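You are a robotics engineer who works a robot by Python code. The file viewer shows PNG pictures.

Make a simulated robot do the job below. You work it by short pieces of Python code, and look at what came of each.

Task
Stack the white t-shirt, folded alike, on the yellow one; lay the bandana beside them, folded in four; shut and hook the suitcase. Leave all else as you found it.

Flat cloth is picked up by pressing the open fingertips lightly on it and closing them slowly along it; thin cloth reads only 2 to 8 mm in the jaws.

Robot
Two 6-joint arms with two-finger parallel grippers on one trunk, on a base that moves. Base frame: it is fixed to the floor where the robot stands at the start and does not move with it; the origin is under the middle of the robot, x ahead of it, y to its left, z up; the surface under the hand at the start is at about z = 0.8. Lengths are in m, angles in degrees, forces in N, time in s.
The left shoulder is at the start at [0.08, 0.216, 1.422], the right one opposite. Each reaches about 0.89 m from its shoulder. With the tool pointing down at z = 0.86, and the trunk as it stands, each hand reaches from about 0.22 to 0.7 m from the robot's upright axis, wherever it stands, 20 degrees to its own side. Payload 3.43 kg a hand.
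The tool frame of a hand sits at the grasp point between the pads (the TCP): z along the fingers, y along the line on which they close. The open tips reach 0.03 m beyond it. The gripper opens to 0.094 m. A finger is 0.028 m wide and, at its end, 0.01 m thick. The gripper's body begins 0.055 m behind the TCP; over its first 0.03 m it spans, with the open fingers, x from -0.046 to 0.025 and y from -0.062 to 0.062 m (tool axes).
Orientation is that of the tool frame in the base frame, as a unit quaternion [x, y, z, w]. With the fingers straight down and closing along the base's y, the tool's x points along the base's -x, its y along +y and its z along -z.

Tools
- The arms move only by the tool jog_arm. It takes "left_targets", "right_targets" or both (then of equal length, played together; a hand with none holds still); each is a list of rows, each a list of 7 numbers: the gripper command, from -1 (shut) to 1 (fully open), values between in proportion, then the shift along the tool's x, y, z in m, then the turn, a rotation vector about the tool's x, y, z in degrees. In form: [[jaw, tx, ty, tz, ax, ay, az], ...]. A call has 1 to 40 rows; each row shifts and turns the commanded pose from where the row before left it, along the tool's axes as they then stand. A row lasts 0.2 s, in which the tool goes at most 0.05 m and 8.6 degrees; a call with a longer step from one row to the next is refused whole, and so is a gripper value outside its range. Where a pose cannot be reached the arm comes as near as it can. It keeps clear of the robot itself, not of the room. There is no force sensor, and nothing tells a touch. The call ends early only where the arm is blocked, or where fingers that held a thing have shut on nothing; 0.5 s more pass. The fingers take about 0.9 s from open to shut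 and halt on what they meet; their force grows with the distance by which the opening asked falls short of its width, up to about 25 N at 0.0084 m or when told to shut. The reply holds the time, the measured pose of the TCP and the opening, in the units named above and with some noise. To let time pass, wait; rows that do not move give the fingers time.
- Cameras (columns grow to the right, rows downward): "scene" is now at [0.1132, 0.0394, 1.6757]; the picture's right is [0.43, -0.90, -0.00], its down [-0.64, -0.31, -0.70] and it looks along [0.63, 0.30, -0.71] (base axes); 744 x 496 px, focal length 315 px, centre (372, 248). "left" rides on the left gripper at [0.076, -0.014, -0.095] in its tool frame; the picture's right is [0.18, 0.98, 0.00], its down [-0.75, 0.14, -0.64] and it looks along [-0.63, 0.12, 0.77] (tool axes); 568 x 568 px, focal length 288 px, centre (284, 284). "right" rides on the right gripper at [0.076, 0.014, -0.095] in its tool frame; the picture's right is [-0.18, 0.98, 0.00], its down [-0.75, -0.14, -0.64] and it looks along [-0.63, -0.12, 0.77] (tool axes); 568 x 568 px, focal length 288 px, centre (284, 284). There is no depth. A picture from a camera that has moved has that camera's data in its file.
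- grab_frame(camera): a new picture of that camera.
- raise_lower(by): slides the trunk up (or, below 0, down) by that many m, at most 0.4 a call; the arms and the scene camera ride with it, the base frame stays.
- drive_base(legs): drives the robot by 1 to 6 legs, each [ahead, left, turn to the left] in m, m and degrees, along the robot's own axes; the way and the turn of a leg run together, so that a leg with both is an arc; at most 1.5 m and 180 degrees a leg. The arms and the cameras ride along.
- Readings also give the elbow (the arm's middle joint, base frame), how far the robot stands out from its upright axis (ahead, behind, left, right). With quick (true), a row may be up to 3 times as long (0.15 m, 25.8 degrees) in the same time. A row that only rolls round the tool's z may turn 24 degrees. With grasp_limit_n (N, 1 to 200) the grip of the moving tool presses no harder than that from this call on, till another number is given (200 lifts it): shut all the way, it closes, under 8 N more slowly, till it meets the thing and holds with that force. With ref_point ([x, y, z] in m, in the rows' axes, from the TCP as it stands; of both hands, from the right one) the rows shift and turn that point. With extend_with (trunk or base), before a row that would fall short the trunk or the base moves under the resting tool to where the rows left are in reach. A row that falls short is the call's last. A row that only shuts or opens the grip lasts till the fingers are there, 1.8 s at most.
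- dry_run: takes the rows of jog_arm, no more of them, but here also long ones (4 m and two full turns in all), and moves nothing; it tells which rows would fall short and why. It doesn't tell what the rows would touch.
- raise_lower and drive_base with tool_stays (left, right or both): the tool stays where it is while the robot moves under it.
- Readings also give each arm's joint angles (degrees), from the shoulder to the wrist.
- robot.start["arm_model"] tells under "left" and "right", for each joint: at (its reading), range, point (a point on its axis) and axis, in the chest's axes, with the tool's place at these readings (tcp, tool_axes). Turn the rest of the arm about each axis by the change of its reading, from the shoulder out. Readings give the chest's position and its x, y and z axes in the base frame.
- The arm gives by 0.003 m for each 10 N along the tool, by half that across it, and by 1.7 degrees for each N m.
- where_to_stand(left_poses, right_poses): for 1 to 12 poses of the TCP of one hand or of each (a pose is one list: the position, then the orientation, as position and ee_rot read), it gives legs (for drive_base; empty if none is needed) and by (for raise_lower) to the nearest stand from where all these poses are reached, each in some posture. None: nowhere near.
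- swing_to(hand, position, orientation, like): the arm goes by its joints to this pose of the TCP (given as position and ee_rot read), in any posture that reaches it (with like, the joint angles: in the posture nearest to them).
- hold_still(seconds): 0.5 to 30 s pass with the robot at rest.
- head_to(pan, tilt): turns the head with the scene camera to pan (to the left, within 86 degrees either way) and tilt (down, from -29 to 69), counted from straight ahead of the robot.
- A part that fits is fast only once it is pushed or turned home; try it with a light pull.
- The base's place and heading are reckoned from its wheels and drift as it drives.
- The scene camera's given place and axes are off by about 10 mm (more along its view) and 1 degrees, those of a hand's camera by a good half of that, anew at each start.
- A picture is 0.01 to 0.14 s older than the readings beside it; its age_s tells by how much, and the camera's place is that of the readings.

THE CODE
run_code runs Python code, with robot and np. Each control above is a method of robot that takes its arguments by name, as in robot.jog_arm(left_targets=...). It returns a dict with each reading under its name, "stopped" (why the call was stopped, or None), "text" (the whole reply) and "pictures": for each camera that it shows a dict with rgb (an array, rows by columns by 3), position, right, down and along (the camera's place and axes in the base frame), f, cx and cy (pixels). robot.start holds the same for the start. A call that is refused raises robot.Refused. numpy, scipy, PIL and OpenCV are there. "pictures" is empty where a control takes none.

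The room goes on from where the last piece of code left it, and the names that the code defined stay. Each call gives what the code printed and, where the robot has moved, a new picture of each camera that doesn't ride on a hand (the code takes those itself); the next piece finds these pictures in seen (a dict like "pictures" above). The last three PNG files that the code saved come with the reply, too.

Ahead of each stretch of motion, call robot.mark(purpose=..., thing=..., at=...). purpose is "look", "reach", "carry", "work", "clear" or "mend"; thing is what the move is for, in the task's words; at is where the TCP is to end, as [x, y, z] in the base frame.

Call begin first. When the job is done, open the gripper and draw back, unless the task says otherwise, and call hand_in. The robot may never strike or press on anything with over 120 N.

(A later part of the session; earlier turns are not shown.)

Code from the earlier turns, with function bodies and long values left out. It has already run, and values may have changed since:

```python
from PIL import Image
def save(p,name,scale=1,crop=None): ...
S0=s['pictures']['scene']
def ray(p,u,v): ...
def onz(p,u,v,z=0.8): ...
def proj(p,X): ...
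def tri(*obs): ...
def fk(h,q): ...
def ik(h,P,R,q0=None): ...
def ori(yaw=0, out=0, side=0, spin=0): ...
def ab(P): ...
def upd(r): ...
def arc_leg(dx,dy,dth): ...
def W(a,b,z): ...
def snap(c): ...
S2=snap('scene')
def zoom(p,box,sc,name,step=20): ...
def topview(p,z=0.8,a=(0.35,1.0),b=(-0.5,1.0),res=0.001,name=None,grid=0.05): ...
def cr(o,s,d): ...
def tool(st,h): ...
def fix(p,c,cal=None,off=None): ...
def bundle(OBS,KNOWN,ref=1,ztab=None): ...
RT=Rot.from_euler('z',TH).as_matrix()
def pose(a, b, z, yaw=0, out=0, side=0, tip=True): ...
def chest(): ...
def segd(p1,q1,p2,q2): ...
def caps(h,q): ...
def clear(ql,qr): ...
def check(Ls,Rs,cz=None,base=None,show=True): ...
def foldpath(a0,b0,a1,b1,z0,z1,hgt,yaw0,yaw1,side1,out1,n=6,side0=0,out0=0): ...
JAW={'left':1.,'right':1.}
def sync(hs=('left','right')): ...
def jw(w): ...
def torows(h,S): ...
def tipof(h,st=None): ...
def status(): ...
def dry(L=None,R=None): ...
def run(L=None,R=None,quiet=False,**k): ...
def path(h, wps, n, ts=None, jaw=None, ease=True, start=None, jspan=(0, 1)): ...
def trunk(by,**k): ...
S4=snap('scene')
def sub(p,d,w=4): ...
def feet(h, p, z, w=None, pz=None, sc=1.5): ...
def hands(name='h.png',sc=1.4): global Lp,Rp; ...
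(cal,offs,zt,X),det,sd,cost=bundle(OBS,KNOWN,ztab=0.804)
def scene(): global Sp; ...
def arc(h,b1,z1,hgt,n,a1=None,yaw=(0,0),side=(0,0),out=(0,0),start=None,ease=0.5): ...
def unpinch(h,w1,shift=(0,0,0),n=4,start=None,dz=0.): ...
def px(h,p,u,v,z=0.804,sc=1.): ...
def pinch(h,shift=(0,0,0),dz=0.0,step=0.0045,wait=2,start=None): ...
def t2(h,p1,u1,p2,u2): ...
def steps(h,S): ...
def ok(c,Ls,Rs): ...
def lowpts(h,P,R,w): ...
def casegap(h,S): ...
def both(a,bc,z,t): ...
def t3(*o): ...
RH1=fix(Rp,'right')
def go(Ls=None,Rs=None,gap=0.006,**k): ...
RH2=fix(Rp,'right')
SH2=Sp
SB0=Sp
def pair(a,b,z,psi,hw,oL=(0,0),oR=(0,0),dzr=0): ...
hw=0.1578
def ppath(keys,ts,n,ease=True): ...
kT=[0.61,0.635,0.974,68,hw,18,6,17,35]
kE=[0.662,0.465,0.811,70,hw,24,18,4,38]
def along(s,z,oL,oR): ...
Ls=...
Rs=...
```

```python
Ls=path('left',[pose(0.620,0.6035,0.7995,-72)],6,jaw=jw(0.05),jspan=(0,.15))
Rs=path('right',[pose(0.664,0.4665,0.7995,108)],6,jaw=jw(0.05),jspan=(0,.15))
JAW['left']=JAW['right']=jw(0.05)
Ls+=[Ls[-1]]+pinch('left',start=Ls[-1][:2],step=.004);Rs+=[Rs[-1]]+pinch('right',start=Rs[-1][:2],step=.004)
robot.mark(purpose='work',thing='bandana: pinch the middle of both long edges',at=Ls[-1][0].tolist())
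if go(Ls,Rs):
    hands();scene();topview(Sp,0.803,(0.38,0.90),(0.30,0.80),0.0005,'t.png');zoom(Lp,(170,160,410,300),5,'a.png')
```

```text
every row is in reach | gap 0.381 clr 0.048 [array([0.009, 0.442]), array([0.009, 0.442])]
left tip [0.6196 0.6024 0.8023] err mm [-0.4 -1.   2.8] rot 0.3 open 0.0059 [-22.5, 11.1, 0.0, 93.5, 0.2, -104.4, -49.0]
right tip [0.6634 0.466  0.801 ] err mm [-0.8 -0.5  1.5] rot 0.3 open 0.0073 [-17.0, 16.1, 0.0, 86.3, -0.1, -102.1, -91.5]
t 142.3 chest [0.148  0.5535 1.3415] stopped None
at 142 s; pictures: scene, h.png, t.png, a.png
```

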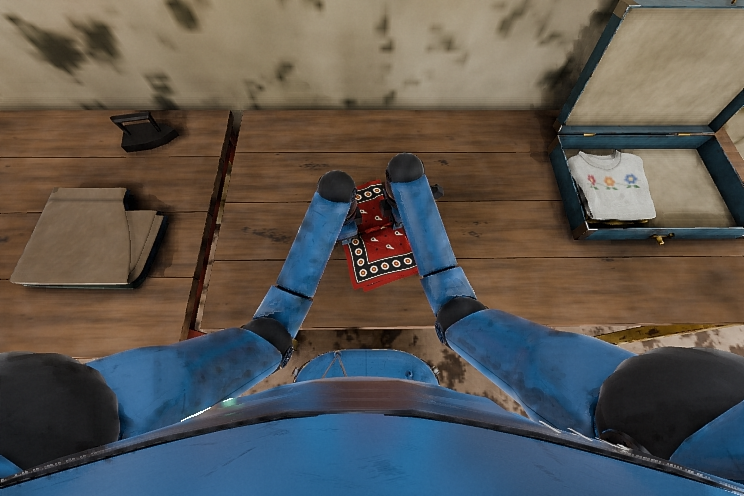

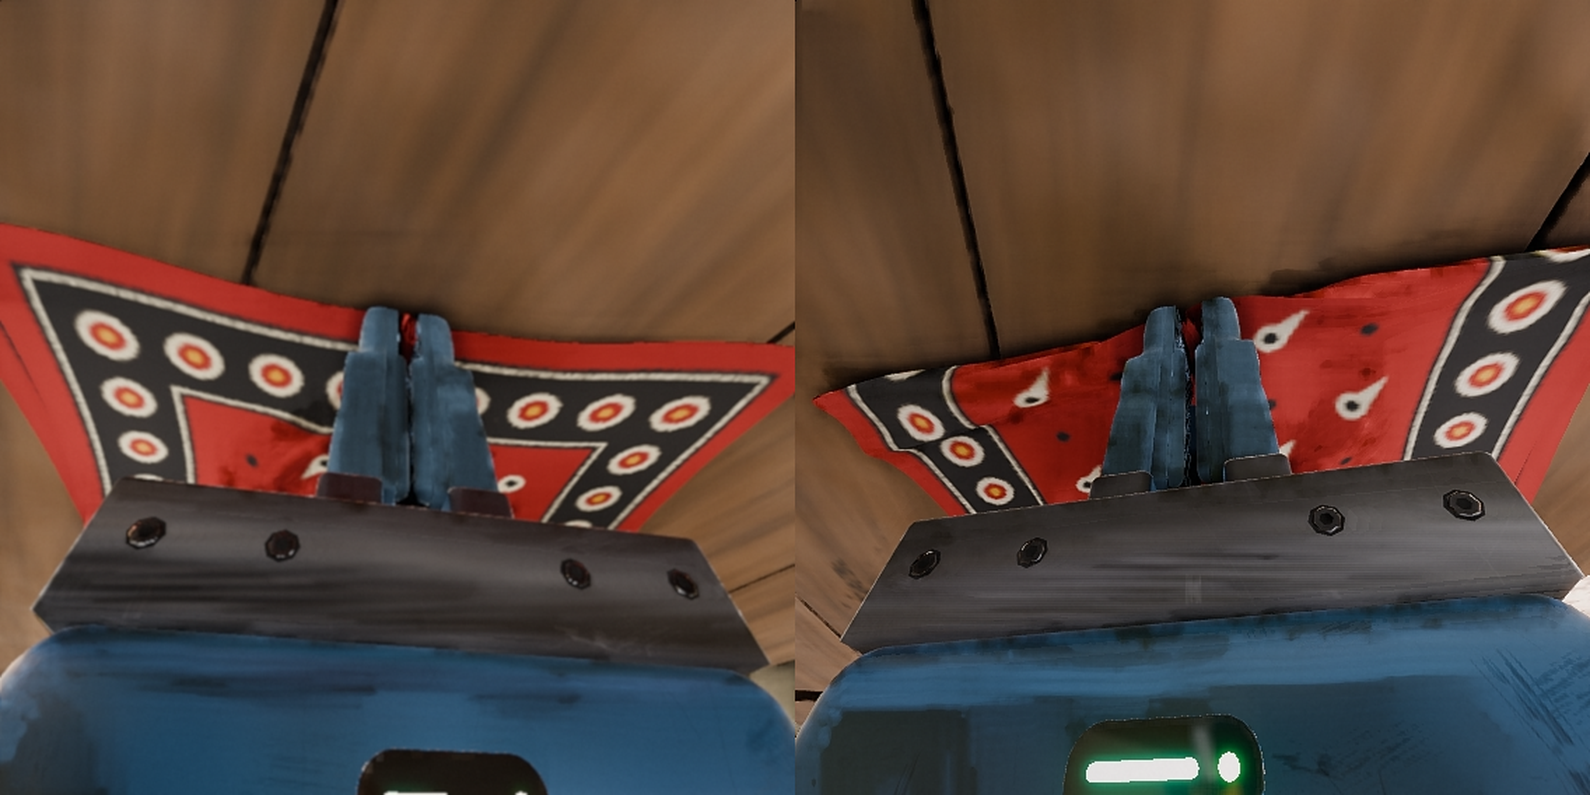

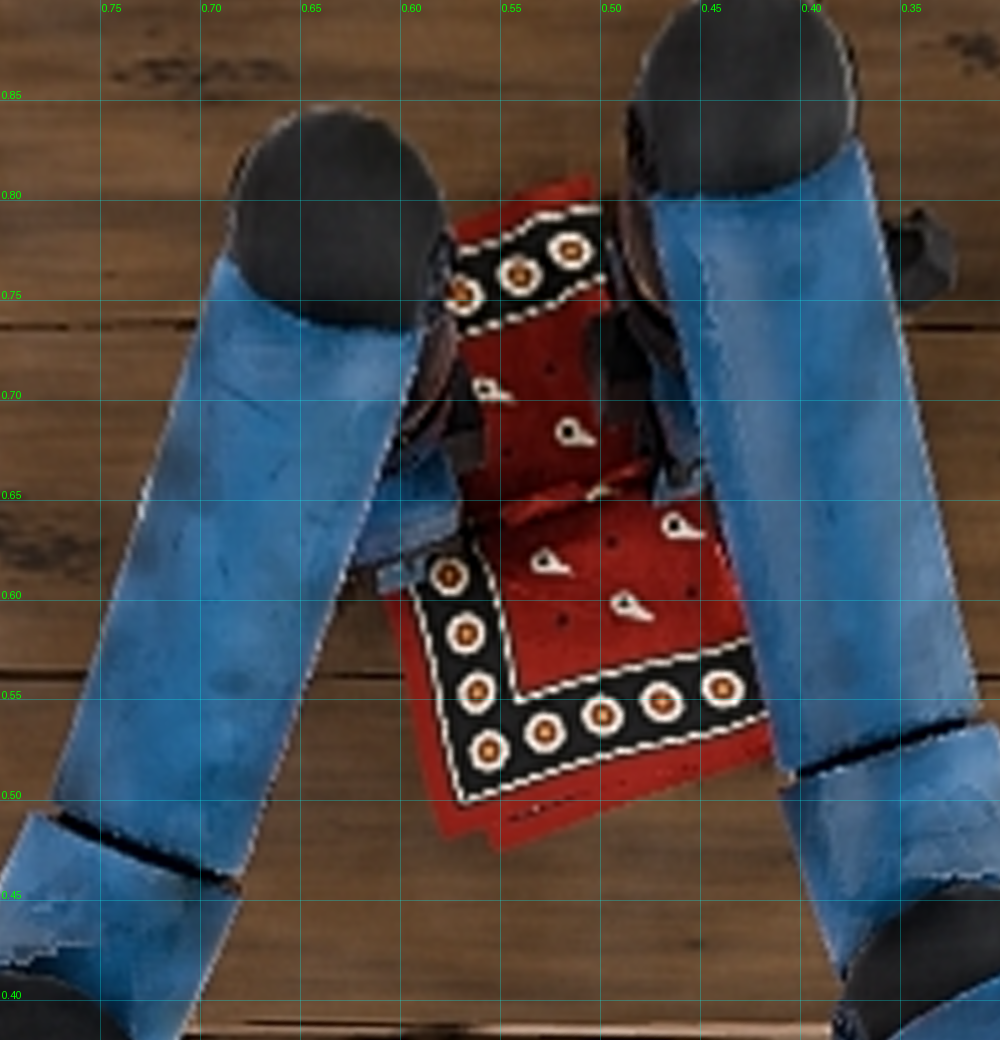

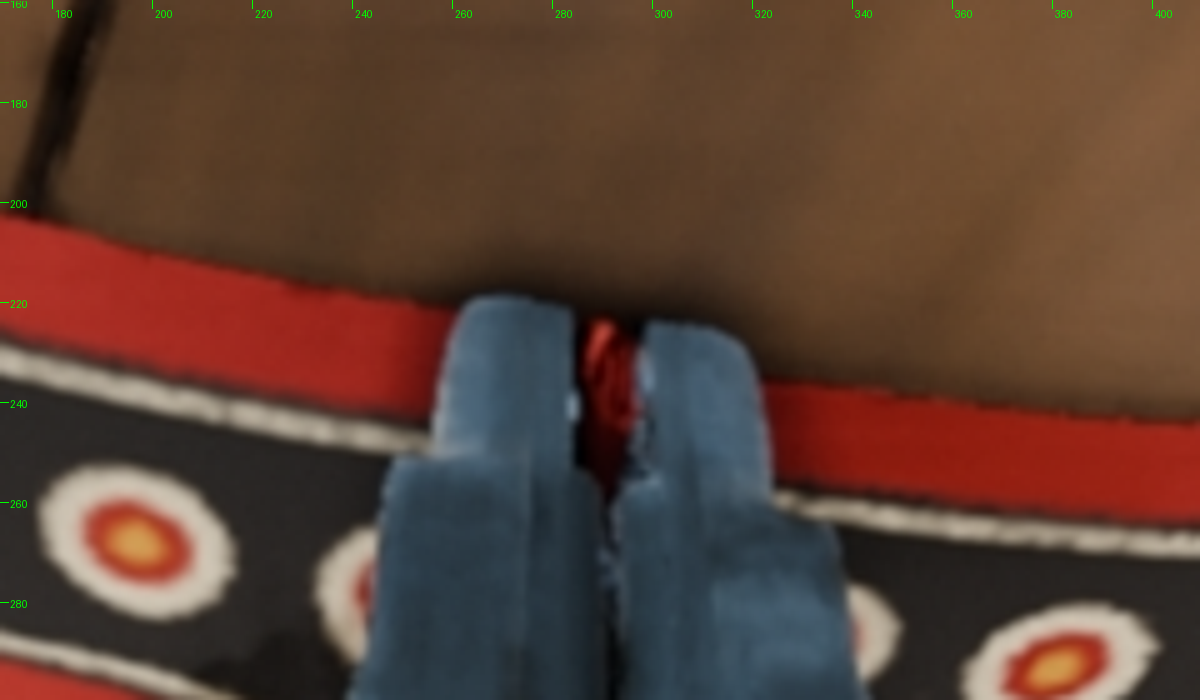

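```python
hw=0.0718
k0=[0.642,0.535,0.7995,-17.8,hw,0,0,0,0]
kT=[0.78,0.44,1.04,0,hw,40,0,40,0]
Ls,Rs=ppath([k0,[0.645,0.534,0.885,-17,hw,10,0,10,0],[0.665,0.525,0.975,-13,hw,27,0,27,0],[0.72,0.485,1.028,-5,hw,37,0,37,0],kT],[.25,.52,.78,1],17)
robot.mark(purpose='carry',thing='bandana into the suitcase, beside the shirts',at=pair(0.70,-0.362,0.82,0,hw)[0][0].tolist())
if go(Ls,Rs):
    hands();scene()
```

```text
every row is in reach | gap 0.376 clr 0.048 [array([0.028, 5.59 ]), array([0.027, 5.59 ])]
left tip [0.78   0.5112 1.04  ] err mm [ 0.1 -0.6  0. ] rot 0.2 open 0.003 [-32.3, 29.1, 0.0, 101.3, -20.4, -95.1, -65.4]
right tip [0.7794 0.3673 1.0403] err mm [-0.6 -0.9  0.3] rot 0.2 open 0.0065 [-4.7, 19.9, 0.0, 117.1, -2.5, -97.0, -87.3]
t 146.3 chest [0.1492 0.5538 1.3415] stopped None
at 147 s; pictures: scene, h.png
```

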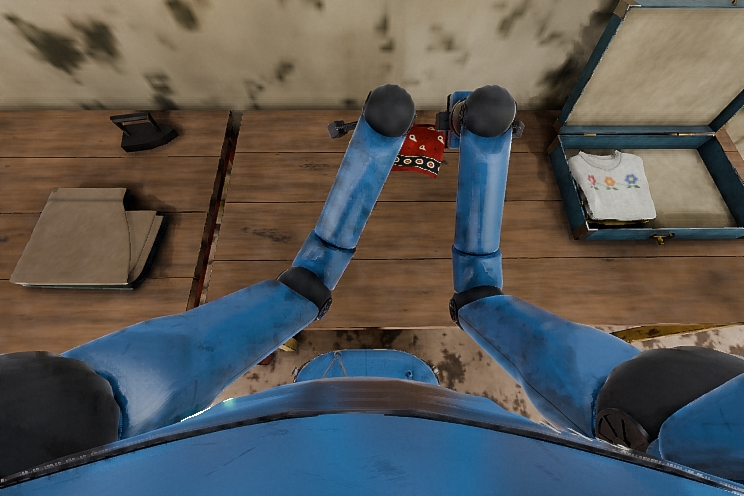

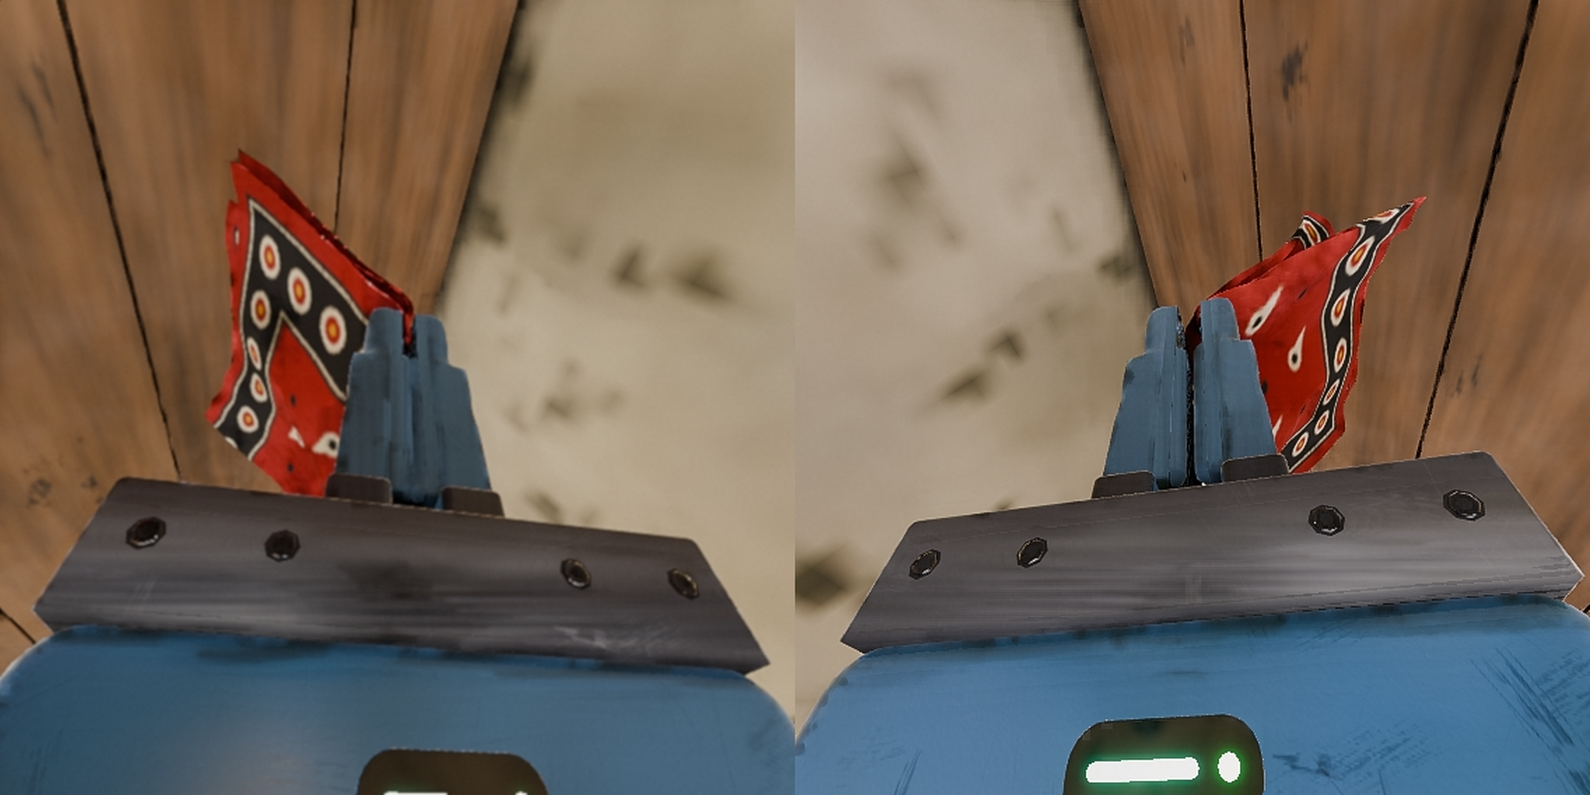

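```python
ql,qr=fix(Lp,'left'),fix(Rp,'right')
p=t3((ql,206/1.4,415/1.4),(qr,631/1.4,197/1.4),(Sp,437,176))
q=fix(S4,'scene');print('right leg',ab(onz(q,562,346,0)),ab(onz(q,562,354,0)))
if p[2]>0.872:
    r=upd(robot.drive_base(legs=[[-0.04,-0.775,0]]));sync();status()
    hands();scene();topview(Sp,0.805,(0.55,0.98),(-0.55,0.05),0.0005,'t.png')
```

```text
[0.7497 0.3652 0.8963] [array([3. , 2.8]), array([-3.2,  0.4]), array([-1. ,  1.9])]
right leg [ 0.4483 -0.5587  0.    ] [ 0.4117 -0.5493  0.    ]
left tip [ 0.7371 -0.285   1.0394] err mm [0. 0. 0.] rot 0.0 open 0.003 [-32.3, 29.1, 0.0, 101.3, -20.4, -95.0, -65.4]
right tip [ 0.7375 -0.4288  1.04  ] err mm [0. 0. 0.] rot 0.0 open 0.0065 [-4.7, 19.9, 0.0, 117.1, -2.5, -97.0, -87.3]
t 152.2 chest [ 0.1057 -0.2487  1.3415] stopped None
at 153 s; pictures: scene, h.png, t.png
```

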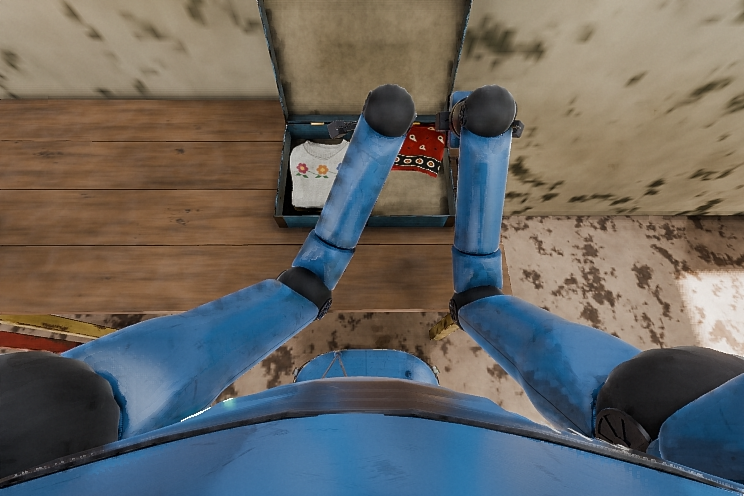

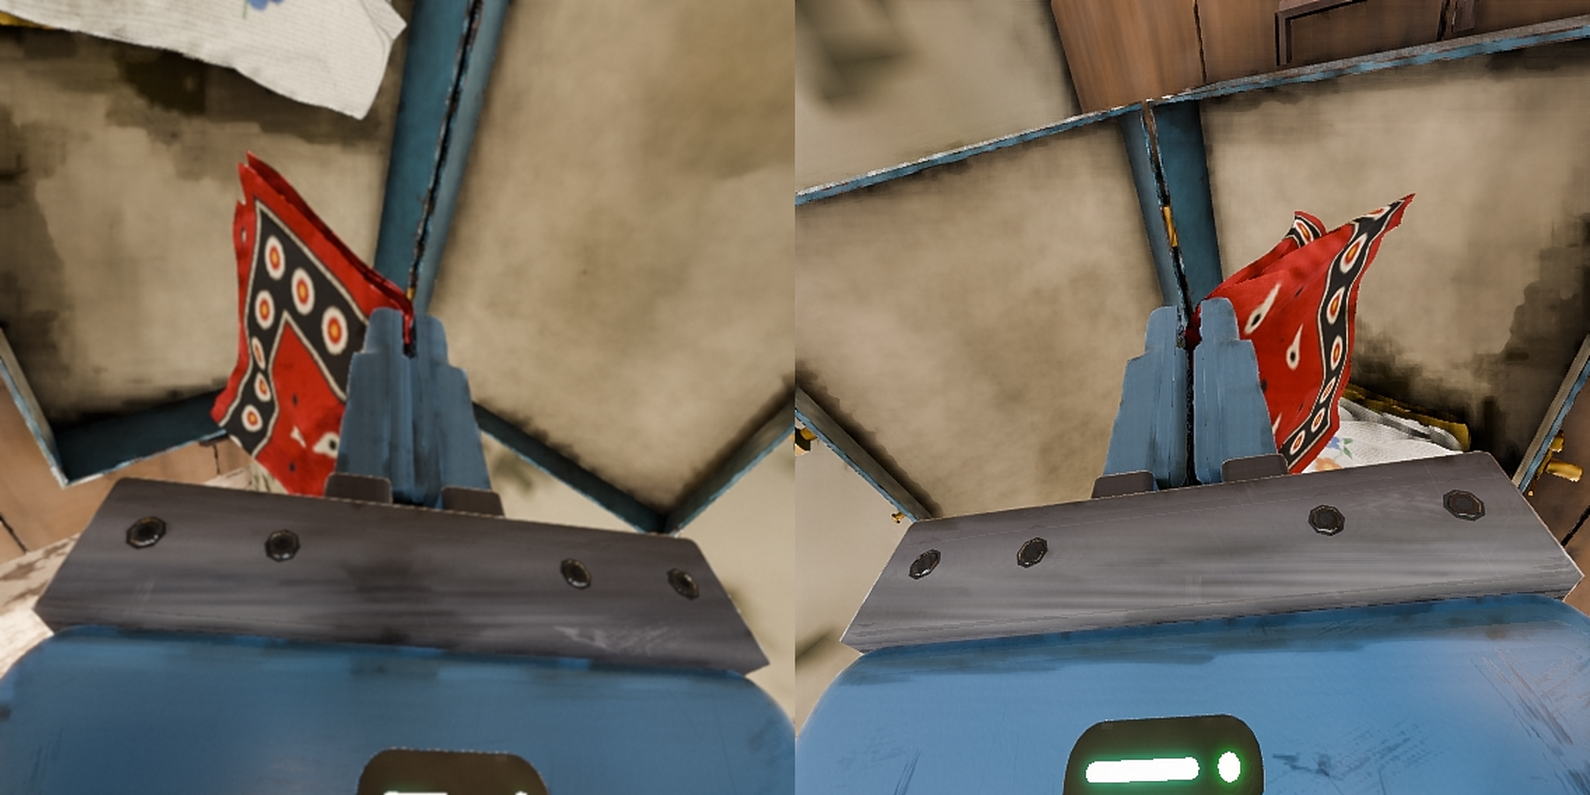

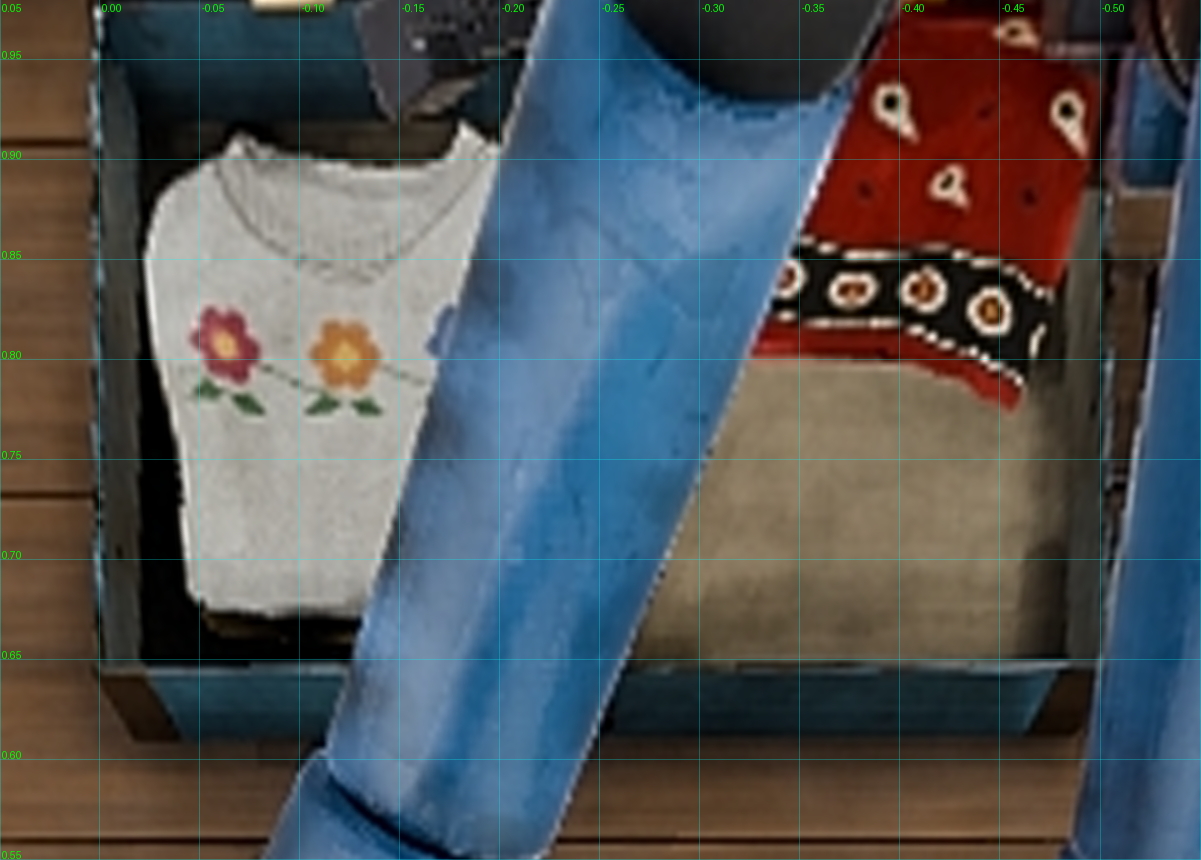

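```python
def K(a,z,t=40,b=-0.362): return [a,b,z,0,hw,t,0,t,0]
k0=K(0.7373,1.04,40,-0.357)
Ls,Rs=ppath([k0,K(0.84,1.012),K(0.882,0.968),K(0.872,0.949),K(0.828,0.93),K(0.765,0.874),K(0.706,0.819)],[.2,.36,.44,.57,.79,1],27)
if go(Ls,Rs):
    hands();scene();topview(Sp,0.808,(0.55,0.98),(-0.55,0.05),0.0005,'t.png')
```

```text
every row is in reach | gap 0.000 clr 0.048 [array([0.02 , 0.747]), array([0.02 , 0.849])]
NOT RUN
at 153 s; pictures: scene
```

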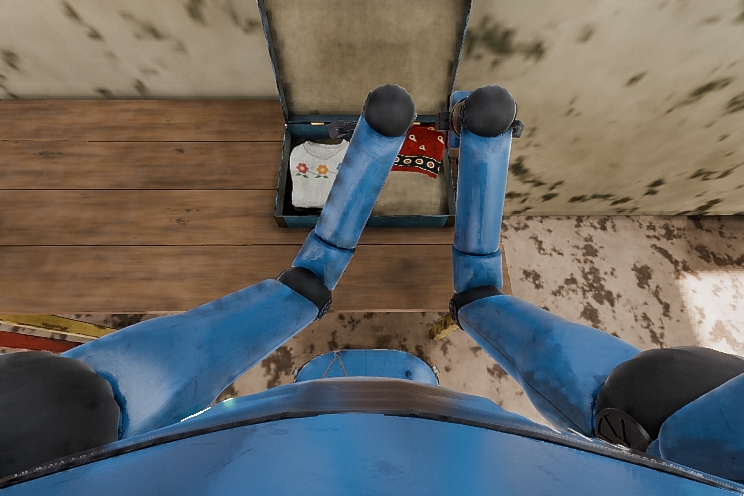

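```python
Ls,Rs=ppath([k0,K(0.845,1.012),K(0.888,0.968),K(0.878,0.949),K(0.838,0.93,38),K(0.778,0.874,33),K(0.721,0.819,28)],[.2,.36,.44,.57,.79,1],26)
if go(Ls,Rs):
    hands();scene();topview(Sp,0.808,(0.55,0.98),(-0.55,0.05),0.0005,'t.png')
```

```text
every row is in reach | gap 0.013 clr 0.048 [array([0.021, 1.168]), array([0.021, 1.168])]
left tip [ 0.7203 -0.2907  0.8186] err mm [-0.7 -0.5 -0.4] rot 0.1 open 0.003 [-31.2, 23.1, 0.0, 74.1, -14.7, -73.2, -57.6]
right tip [ 0.7203 -0.4341  0.8186] err mm [-0.8 -0.4 -0.4] rot 0.3 open 0.0065 [-4.1, 11.3, 0.0, 91.2, -1.9, -74.5, -85.7]
t 159.0 chest [ 0.1053 -0.2498  1.3415] stopped None
at 159 s; pictures: scene, h.png, t.png
```

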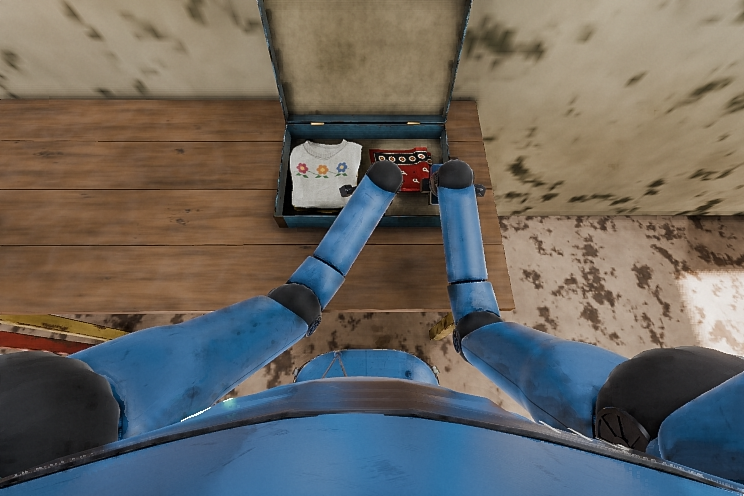

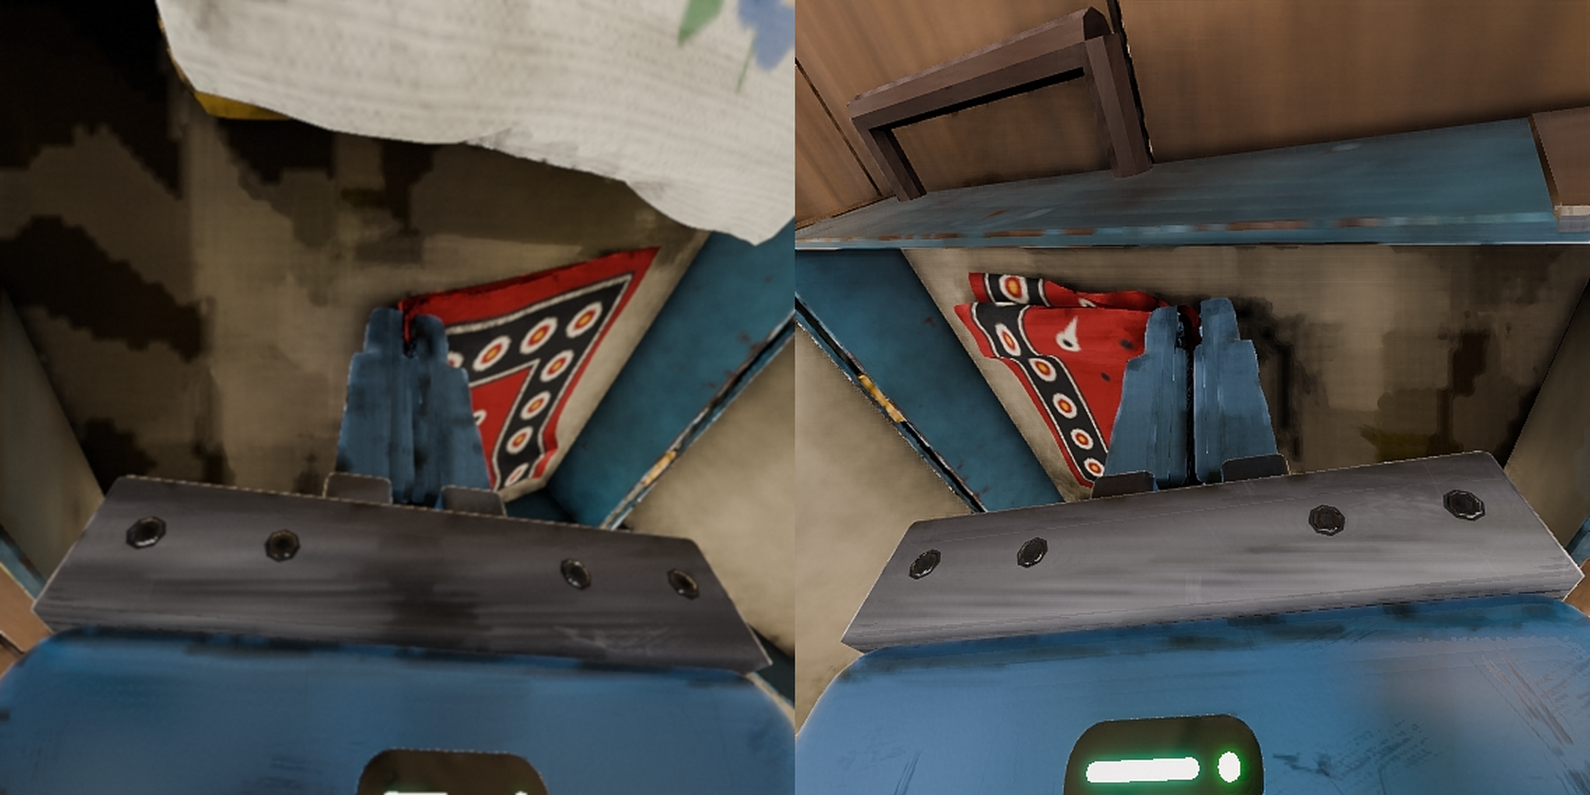

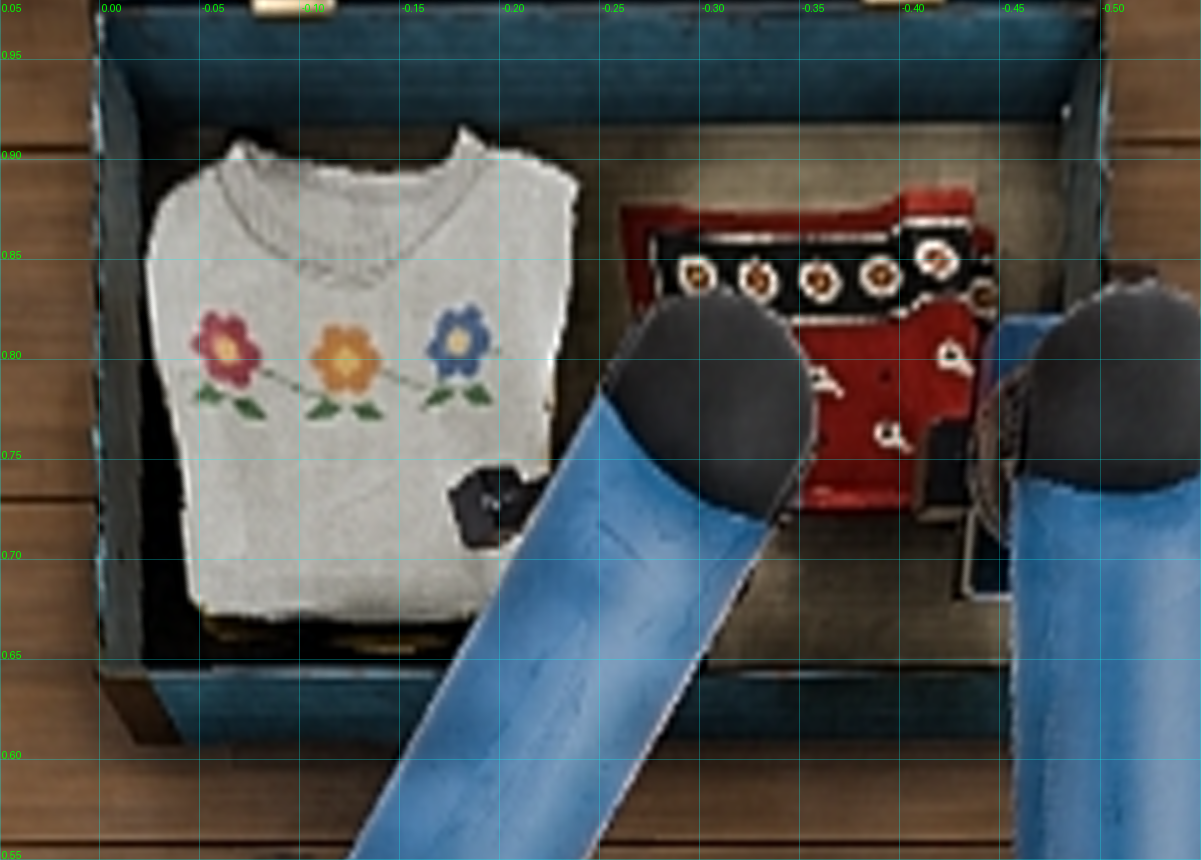

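```python
sh=(0,0,0.004)
Ls=unpinch('left',0.028,sh,n=2);Rs=unpinch('right',0.028,sh,n=2)
Ls+=[Ls[-1]]*2;Rs+=[Rs[-1]]*2
JAW['left']=JAW['right']=jw(0.028)
Ls+=path('left',[pose(0.695,-0.288,0.875,-88,26),pose(0.64,-0.17,0.94,-60,24),pose(0.52,0.10,0.95,-10,25)],22,ts=[.16,.45,1],start=Ls[-1][:2],jaw=1.0,jspan=(.4,.8))
Rs+=path('right',[pose(0.695,-0.432,0.875,88,27),pose(0.74,-0.41,1.04,55,48),pose(0.86,-0.37,1.19,15,60),pose(0.95,-0.354,1.218,0,60)],22,ts=[.16,.48,.8,1],start=Rs[-1][:2],jaw=jw(0.056),jspan=(.4,.7))
robot.mark(purpose='reach',thing='suitcase lid (knob)',at=pose(1.018,-0.354,1.178,0,60)[0].tolist())
if go(Ls,Rs):
    hands();scene();topview(Sp,0.82,(0.55,0.98),(-0.55,0.05),0.0005,'t.png');RK1=fix(Rp,'right')
```

```text
every row is in reach | gap 0.014 clr 0.042 [array([0.035, 5.926]), array([0.04 , 8.099])]
left tip [0.5199 0.0999 0.95  ] err mm [-0.1 -0.1  0. ] rot 0.2 open 0.094 [29.5, -4.1, 0.0, 136.4, 12.7, -109.7, -33.0]
right tip [ 0.9496 -0.3551  1.2176] err mm [-0.4 -1.  -0.4] rot 0.2 open 0.0543 [-11.1, 52.6, 0.0, 79.3, -10.3, -72.8, 8.8]
t 164.5 chest [ 0.1055 -0.2496  1.3415] stopped None
at 165 s; pictures: scene, h.png, t.png
```

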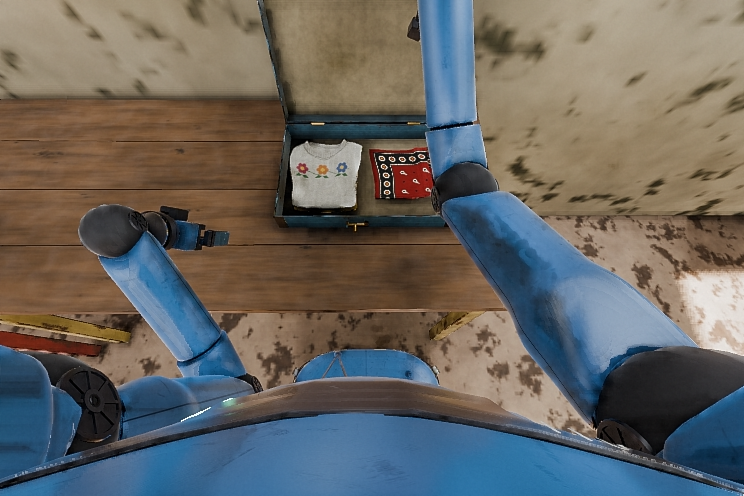

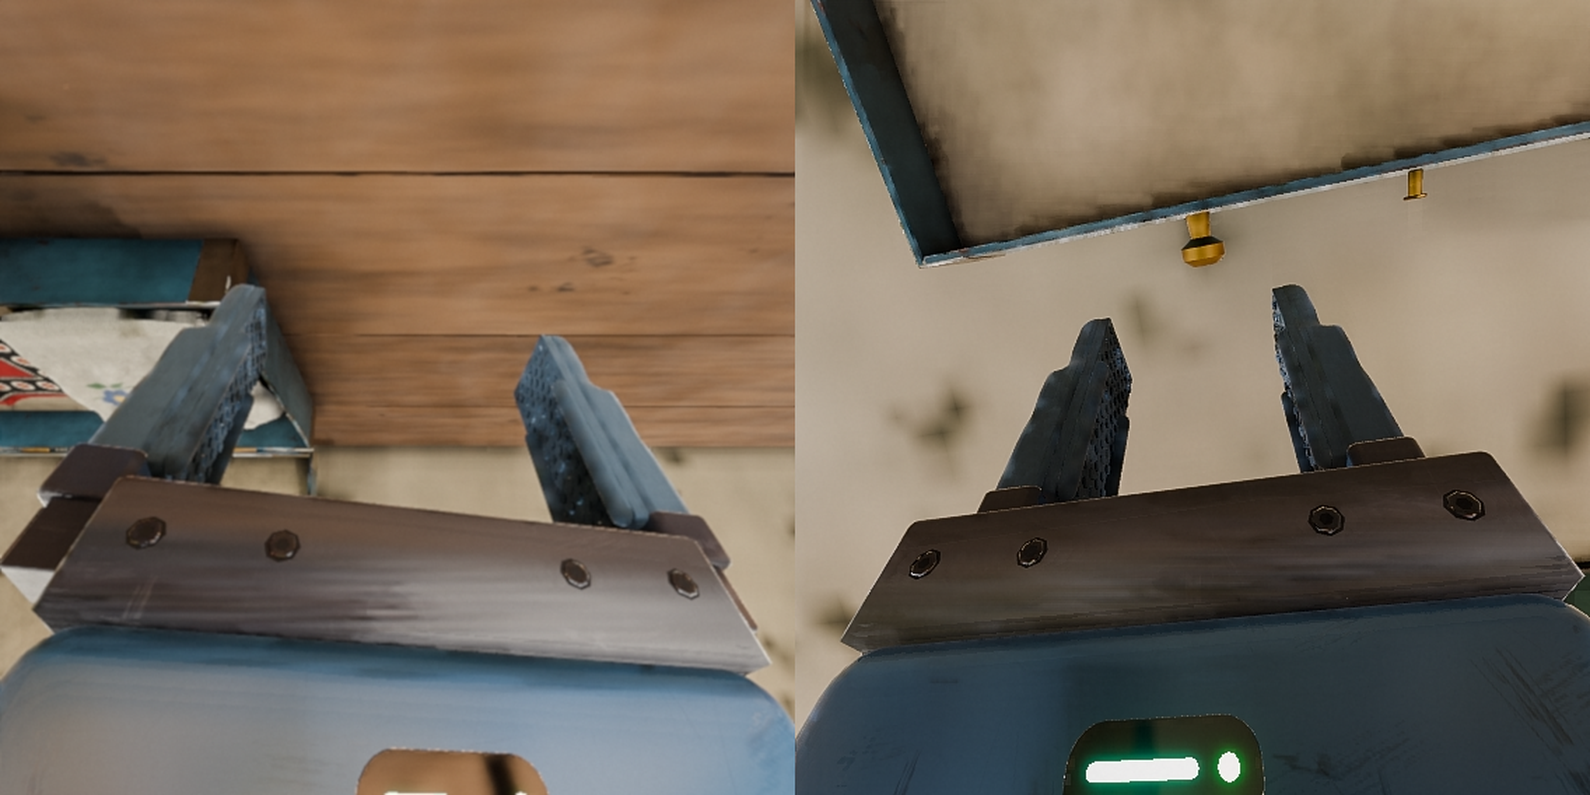

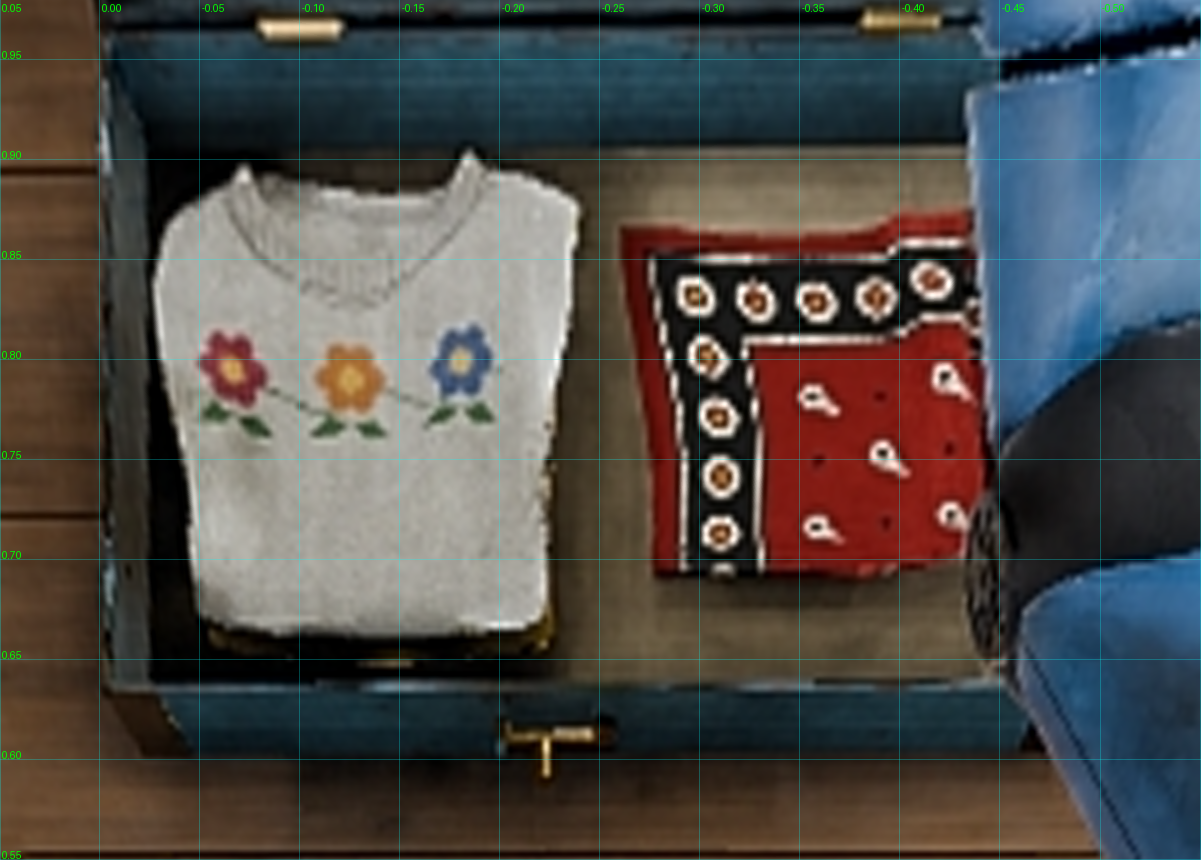

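```python
SK=Sp;LK1=fix(Lp,'left')
def tv(p,z,a1,b1,res,x,y): return (p,*proj(p,W(a1-y*res,b1-x*res,z)))
now=lambda x,y: tv(SK,.82,.98,.05,.0005,x,y); h2=lambda x,y: tv(SH2,.84,.95,.05,.0004,x,y); b0=lambda x,y:(SB0,520+x/5,120+y/5)
for n,o in dict(collarL=(now(244,166),h2(328,177),b0(302,157)),collarR=(now(469,150),h2(602,172),b0(484,149)),shR=(now(579,208),h2(744,236),b0(612,197)),blue=(now(461,360),h2(602,427),b0(555,295)),NR=(now(546,618),h2(683,735),b0(680,490)),shL=(now(154,272),h2(205,310))).items():
    print(n,end=' ');t3(*o)
print('hinge');t3(now(300,28),h2(420,19),b0(346,72));t3(now(901,20),b0(826,73),(fix(S4,'scene'),633,143.3),(fix(S2,'scene'),480+802/6,140+128/6))
print('knob');s2=fix(S2,'scene');s0=fix(S0,'scene',off=offs[0])
zoom(Rp,(240,100,480,210),5,'a.png');zoom(S2,(610,25,744,70),9,'b.png');zoom(S0,(420,145,520,175),12,'c.png')
```

```text
collarL [ 0.8744 -0.0788  0.8466] [array([ 0.1, -0.4]), array([-0.2, -0.3]), array([-0. ,  0.7])]
collarR [ 0.8789 -0.1877  0.8472] [array([0.2, 0.3]), array([-0.2, -1.1]), array([0. , 0.8])]
shR [ 0.8396 -0.2396  0.8587] [array([-0.2,  0.6]), array([0.5, 0. ]), array([-0.1, -0.6])]
blue [ 0.7702 -0.1843  0.8564] [array([0.1, 0.4]), array([-0., -1.]), array([-0.1,  0.6])]
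NR [ 0.6569 -0.2236  0.8413] [array([-0.1,  0.4]), array([ 0.3, -0.5]), array([-0.2,  0.2])]
shL [ 0.8285 -0.0325  0.8377] [array([0. , 0.2]), array([ 0. , -0.2])]
hinge
[ 0.9236 -0.1097  0.8622] [array([0.3, 0. ]), array([-0.5, -0.7]), array([0.2, 0.7])]
[ 0.9183 -0.3908  0.867 ] [array([-0.1,  1.1]), array([0.4, 0.6]), array([ 0.2, -1. ]), array([-0.1, -0.6])]
knob
at 165 s; pictures: a.png, b.png, c.png
```

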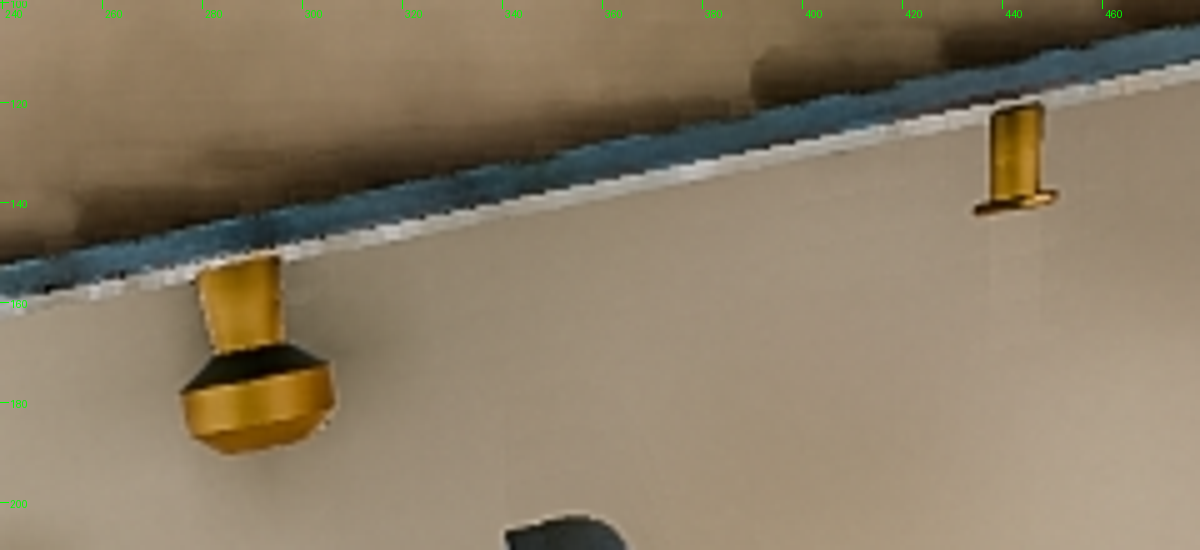

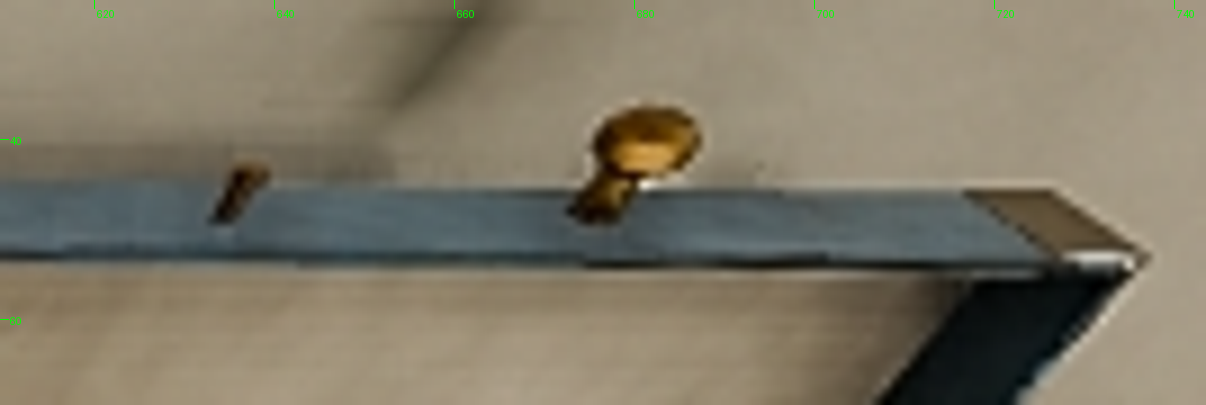

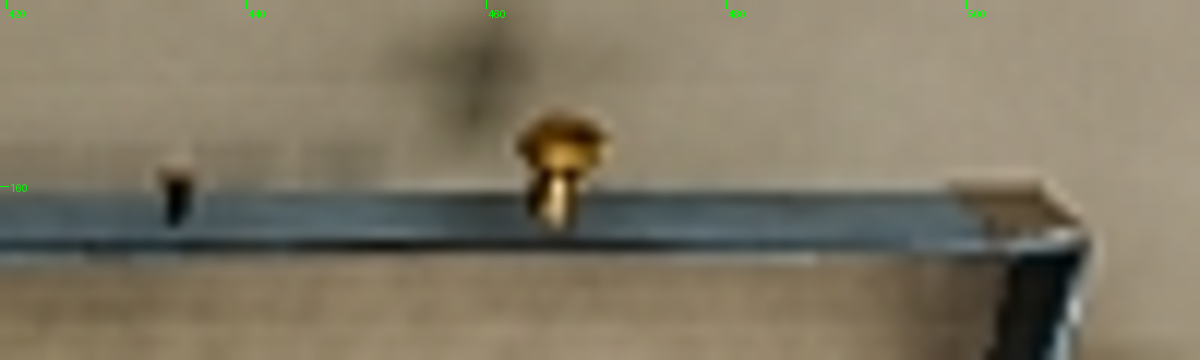

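```python
s4=fix(S4,'scene')
kn=t3((RK1,291.6,179.6),(s2,682,40.9),(s0,466.75,156.9))
pn=t3((RK1,443,140.6),(s2,637.8,44.1),(s0,434.7,159.7))
kb=t3((RK1,287.6,152),(s2,610+596/9,25+212/9),(s0,420+553/12,145+215/12))
lc=t3((RK1,125/1.4,266/1.4),(s2,610+1146/9,25+260/9),(s0,420+1088/12,145+240/12))
print('knob dia',153/5/288.2*np.dot(W(*kn)-RK1['position'],RK1['along']))
# hinge from the right camera pictures over the case
print('hook: handle end, handle root, pivot face, tip')
h1=lambda x,y:(RH1,380+x/4.5,110+y/4.5)
zoom(RH2,(380,120,460,240),9,'a.png')
H=np.array([0.9235,0.8595])
for n,p in(('knob',kn),('pin',pn),('kbase',kb),('corner',lc)):
    d=p[[0,2]]-H;print(n,np.linalg.norm(d),np.degrees(np.arctan2(d[1],-d[0])))
```

```text
[ 1.0063 -0.3505  1.1816] [array([-1.4,  2.6]), array([-0.4,  0.3]), array([-0.4,  0.3])]
[ 1.0051 -0.2523  1.1747] [array([-0.1,  0.3]), array([-0.1,  0.1]), array([-0.,  0.])]
[ 1.0021 -0.3505  1.1648] [array([-2.1,  2.5]), array([-0.4,  0.9]), array([-0.6, -0.2])]
[ 0.9851 -0.485   1.1665] [array([-7.8,  1.6]), array([-1.5,  0.1]), array([-0.8, -0.3])]
knob dia 0.02067964372273524
hook: handle end, handle root, pivot face, tip
knob 0.33258017696303704 104.4170162701525
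pin 0.3256123811190783 104.50829647772302
kbase 0.31526248261573925 104.4458372129218
corner 0.3130873836912652 101.34577714063664
at 165 s; pictures: a.png
```

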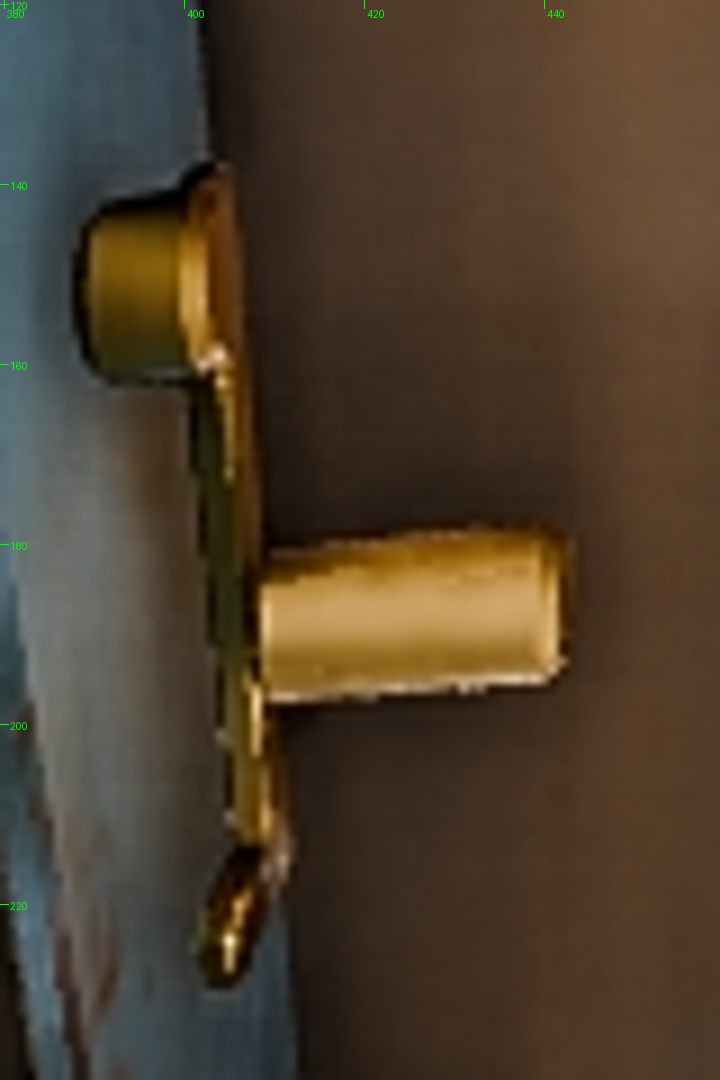

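```python
KB=-0.3512;RK=0.3326
def knobpose(ang,t,r=RK,off=(0.003,0.022)):
    R=RT@ori(0,t,0,0);X_=W(H[0]-r*np.cos(np.radians(ang)),KB,H[1]+r*np.sin(np.radians(ang)))
    return X_-R@np.array([off[0],0,off[1]]),R
arcp=[(*knobpose(a,58+6*(104.4-a)/101.3),-1) for a in np.linspace(104.4,3.1,14)]
check(None,arcp)
Rs=path('right',[knobpose(104.4,58)],6)
print(robot.dry_run(right_targets=torows('right',Rs+arcp))['text'])
if go(None,Rs):
    hands();RK2=fix(Rp,'right');print(proj(RK2,W(*kn)));zoom(Rp,(190,130,400,300),5,'a.png')
```

```text
0 [  30   -4  136   13 -110  -33] 0 [-10  62  53 -10 -58  11] 0 clr 0.315
1 [  30   -4  136   13 -110  -33] 0 [-11  54  71 -10 -68  10] 0 clr 0.314
2 [  30   -4  136   13 -110  -33] 0 [-12  47  85 -11 -75   9] 0 clr 0.313
3 [  30   -4  136   13 -110  -33] 0 [-13  41  97 -11 -80   9] 0 clr 0.311
4 [  30   -4  136   13 -110  -33] 0 [-14  35 107 -12 -83   9] 0 clr 0.309
5 [  30   -4  136   13 -110  -33] 0 [-16  28 116 -14 -85   9] 0 clr 0.307
6 [  30   -4  136   13 -110  -33] 0 [-17  21 123 -15 -85  10] 0 clr 0.303
7 [  30   -4  136   13 -110  -33] 0 [-19  14 128 -17 -83  12] 0 clr 0.300
8 [  30   -4  136   13 -110  -33] 0 [-21   5 132 -19 -78  15] 0 clr 0.300
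9 [  30   -4  136   13 -110  -33] 0 [-23  -2 133 -22 -72  19] 0 clr 0.298
10 [  30   -4  136   13 -110  -33] 0 [-25  -9 131 -25 -64  24] 0 clr 0.294
11 [  30   -4  136   13 -110  -33] 0 [-27 -15 128 -29 -56  30] 0 clr 0.287
12 [  30   -4  136   13 -110  -33] 0 [-28 -18 122 -35 -49  38] 0 clr 0.280
13 [  30   -4  136   13 -110  -33] 0 [-29 -20 115 -41 -42  46] 0 clr 0.277
every row is in reach
every row is in reach | gap 0.302 clr 0.314 [array([0.017, 0.442])]
left tip [0.52   0.0994 0.9501] err mm [ 0.1 -0.7  0.1] rot 0.3 open 0.094 [29.3, -4.2, 0.0, 136.4, 12.6, -109.7, -32.9]
right tip [ 1.0138 -0.3525  1.1797] err mm [-0.8 -1.3 -0.3] rot 0.2 open 0.0543 [-10.1, 61.6, 0.0, 53.9, -9.9, -58.3, 10.5]
t 166.1 chest [ 0.1055 -0.2498  1.3415] stopped None
[286.9985 241.0863]
at 166 s; pictures: scene, h.png, a.png
```

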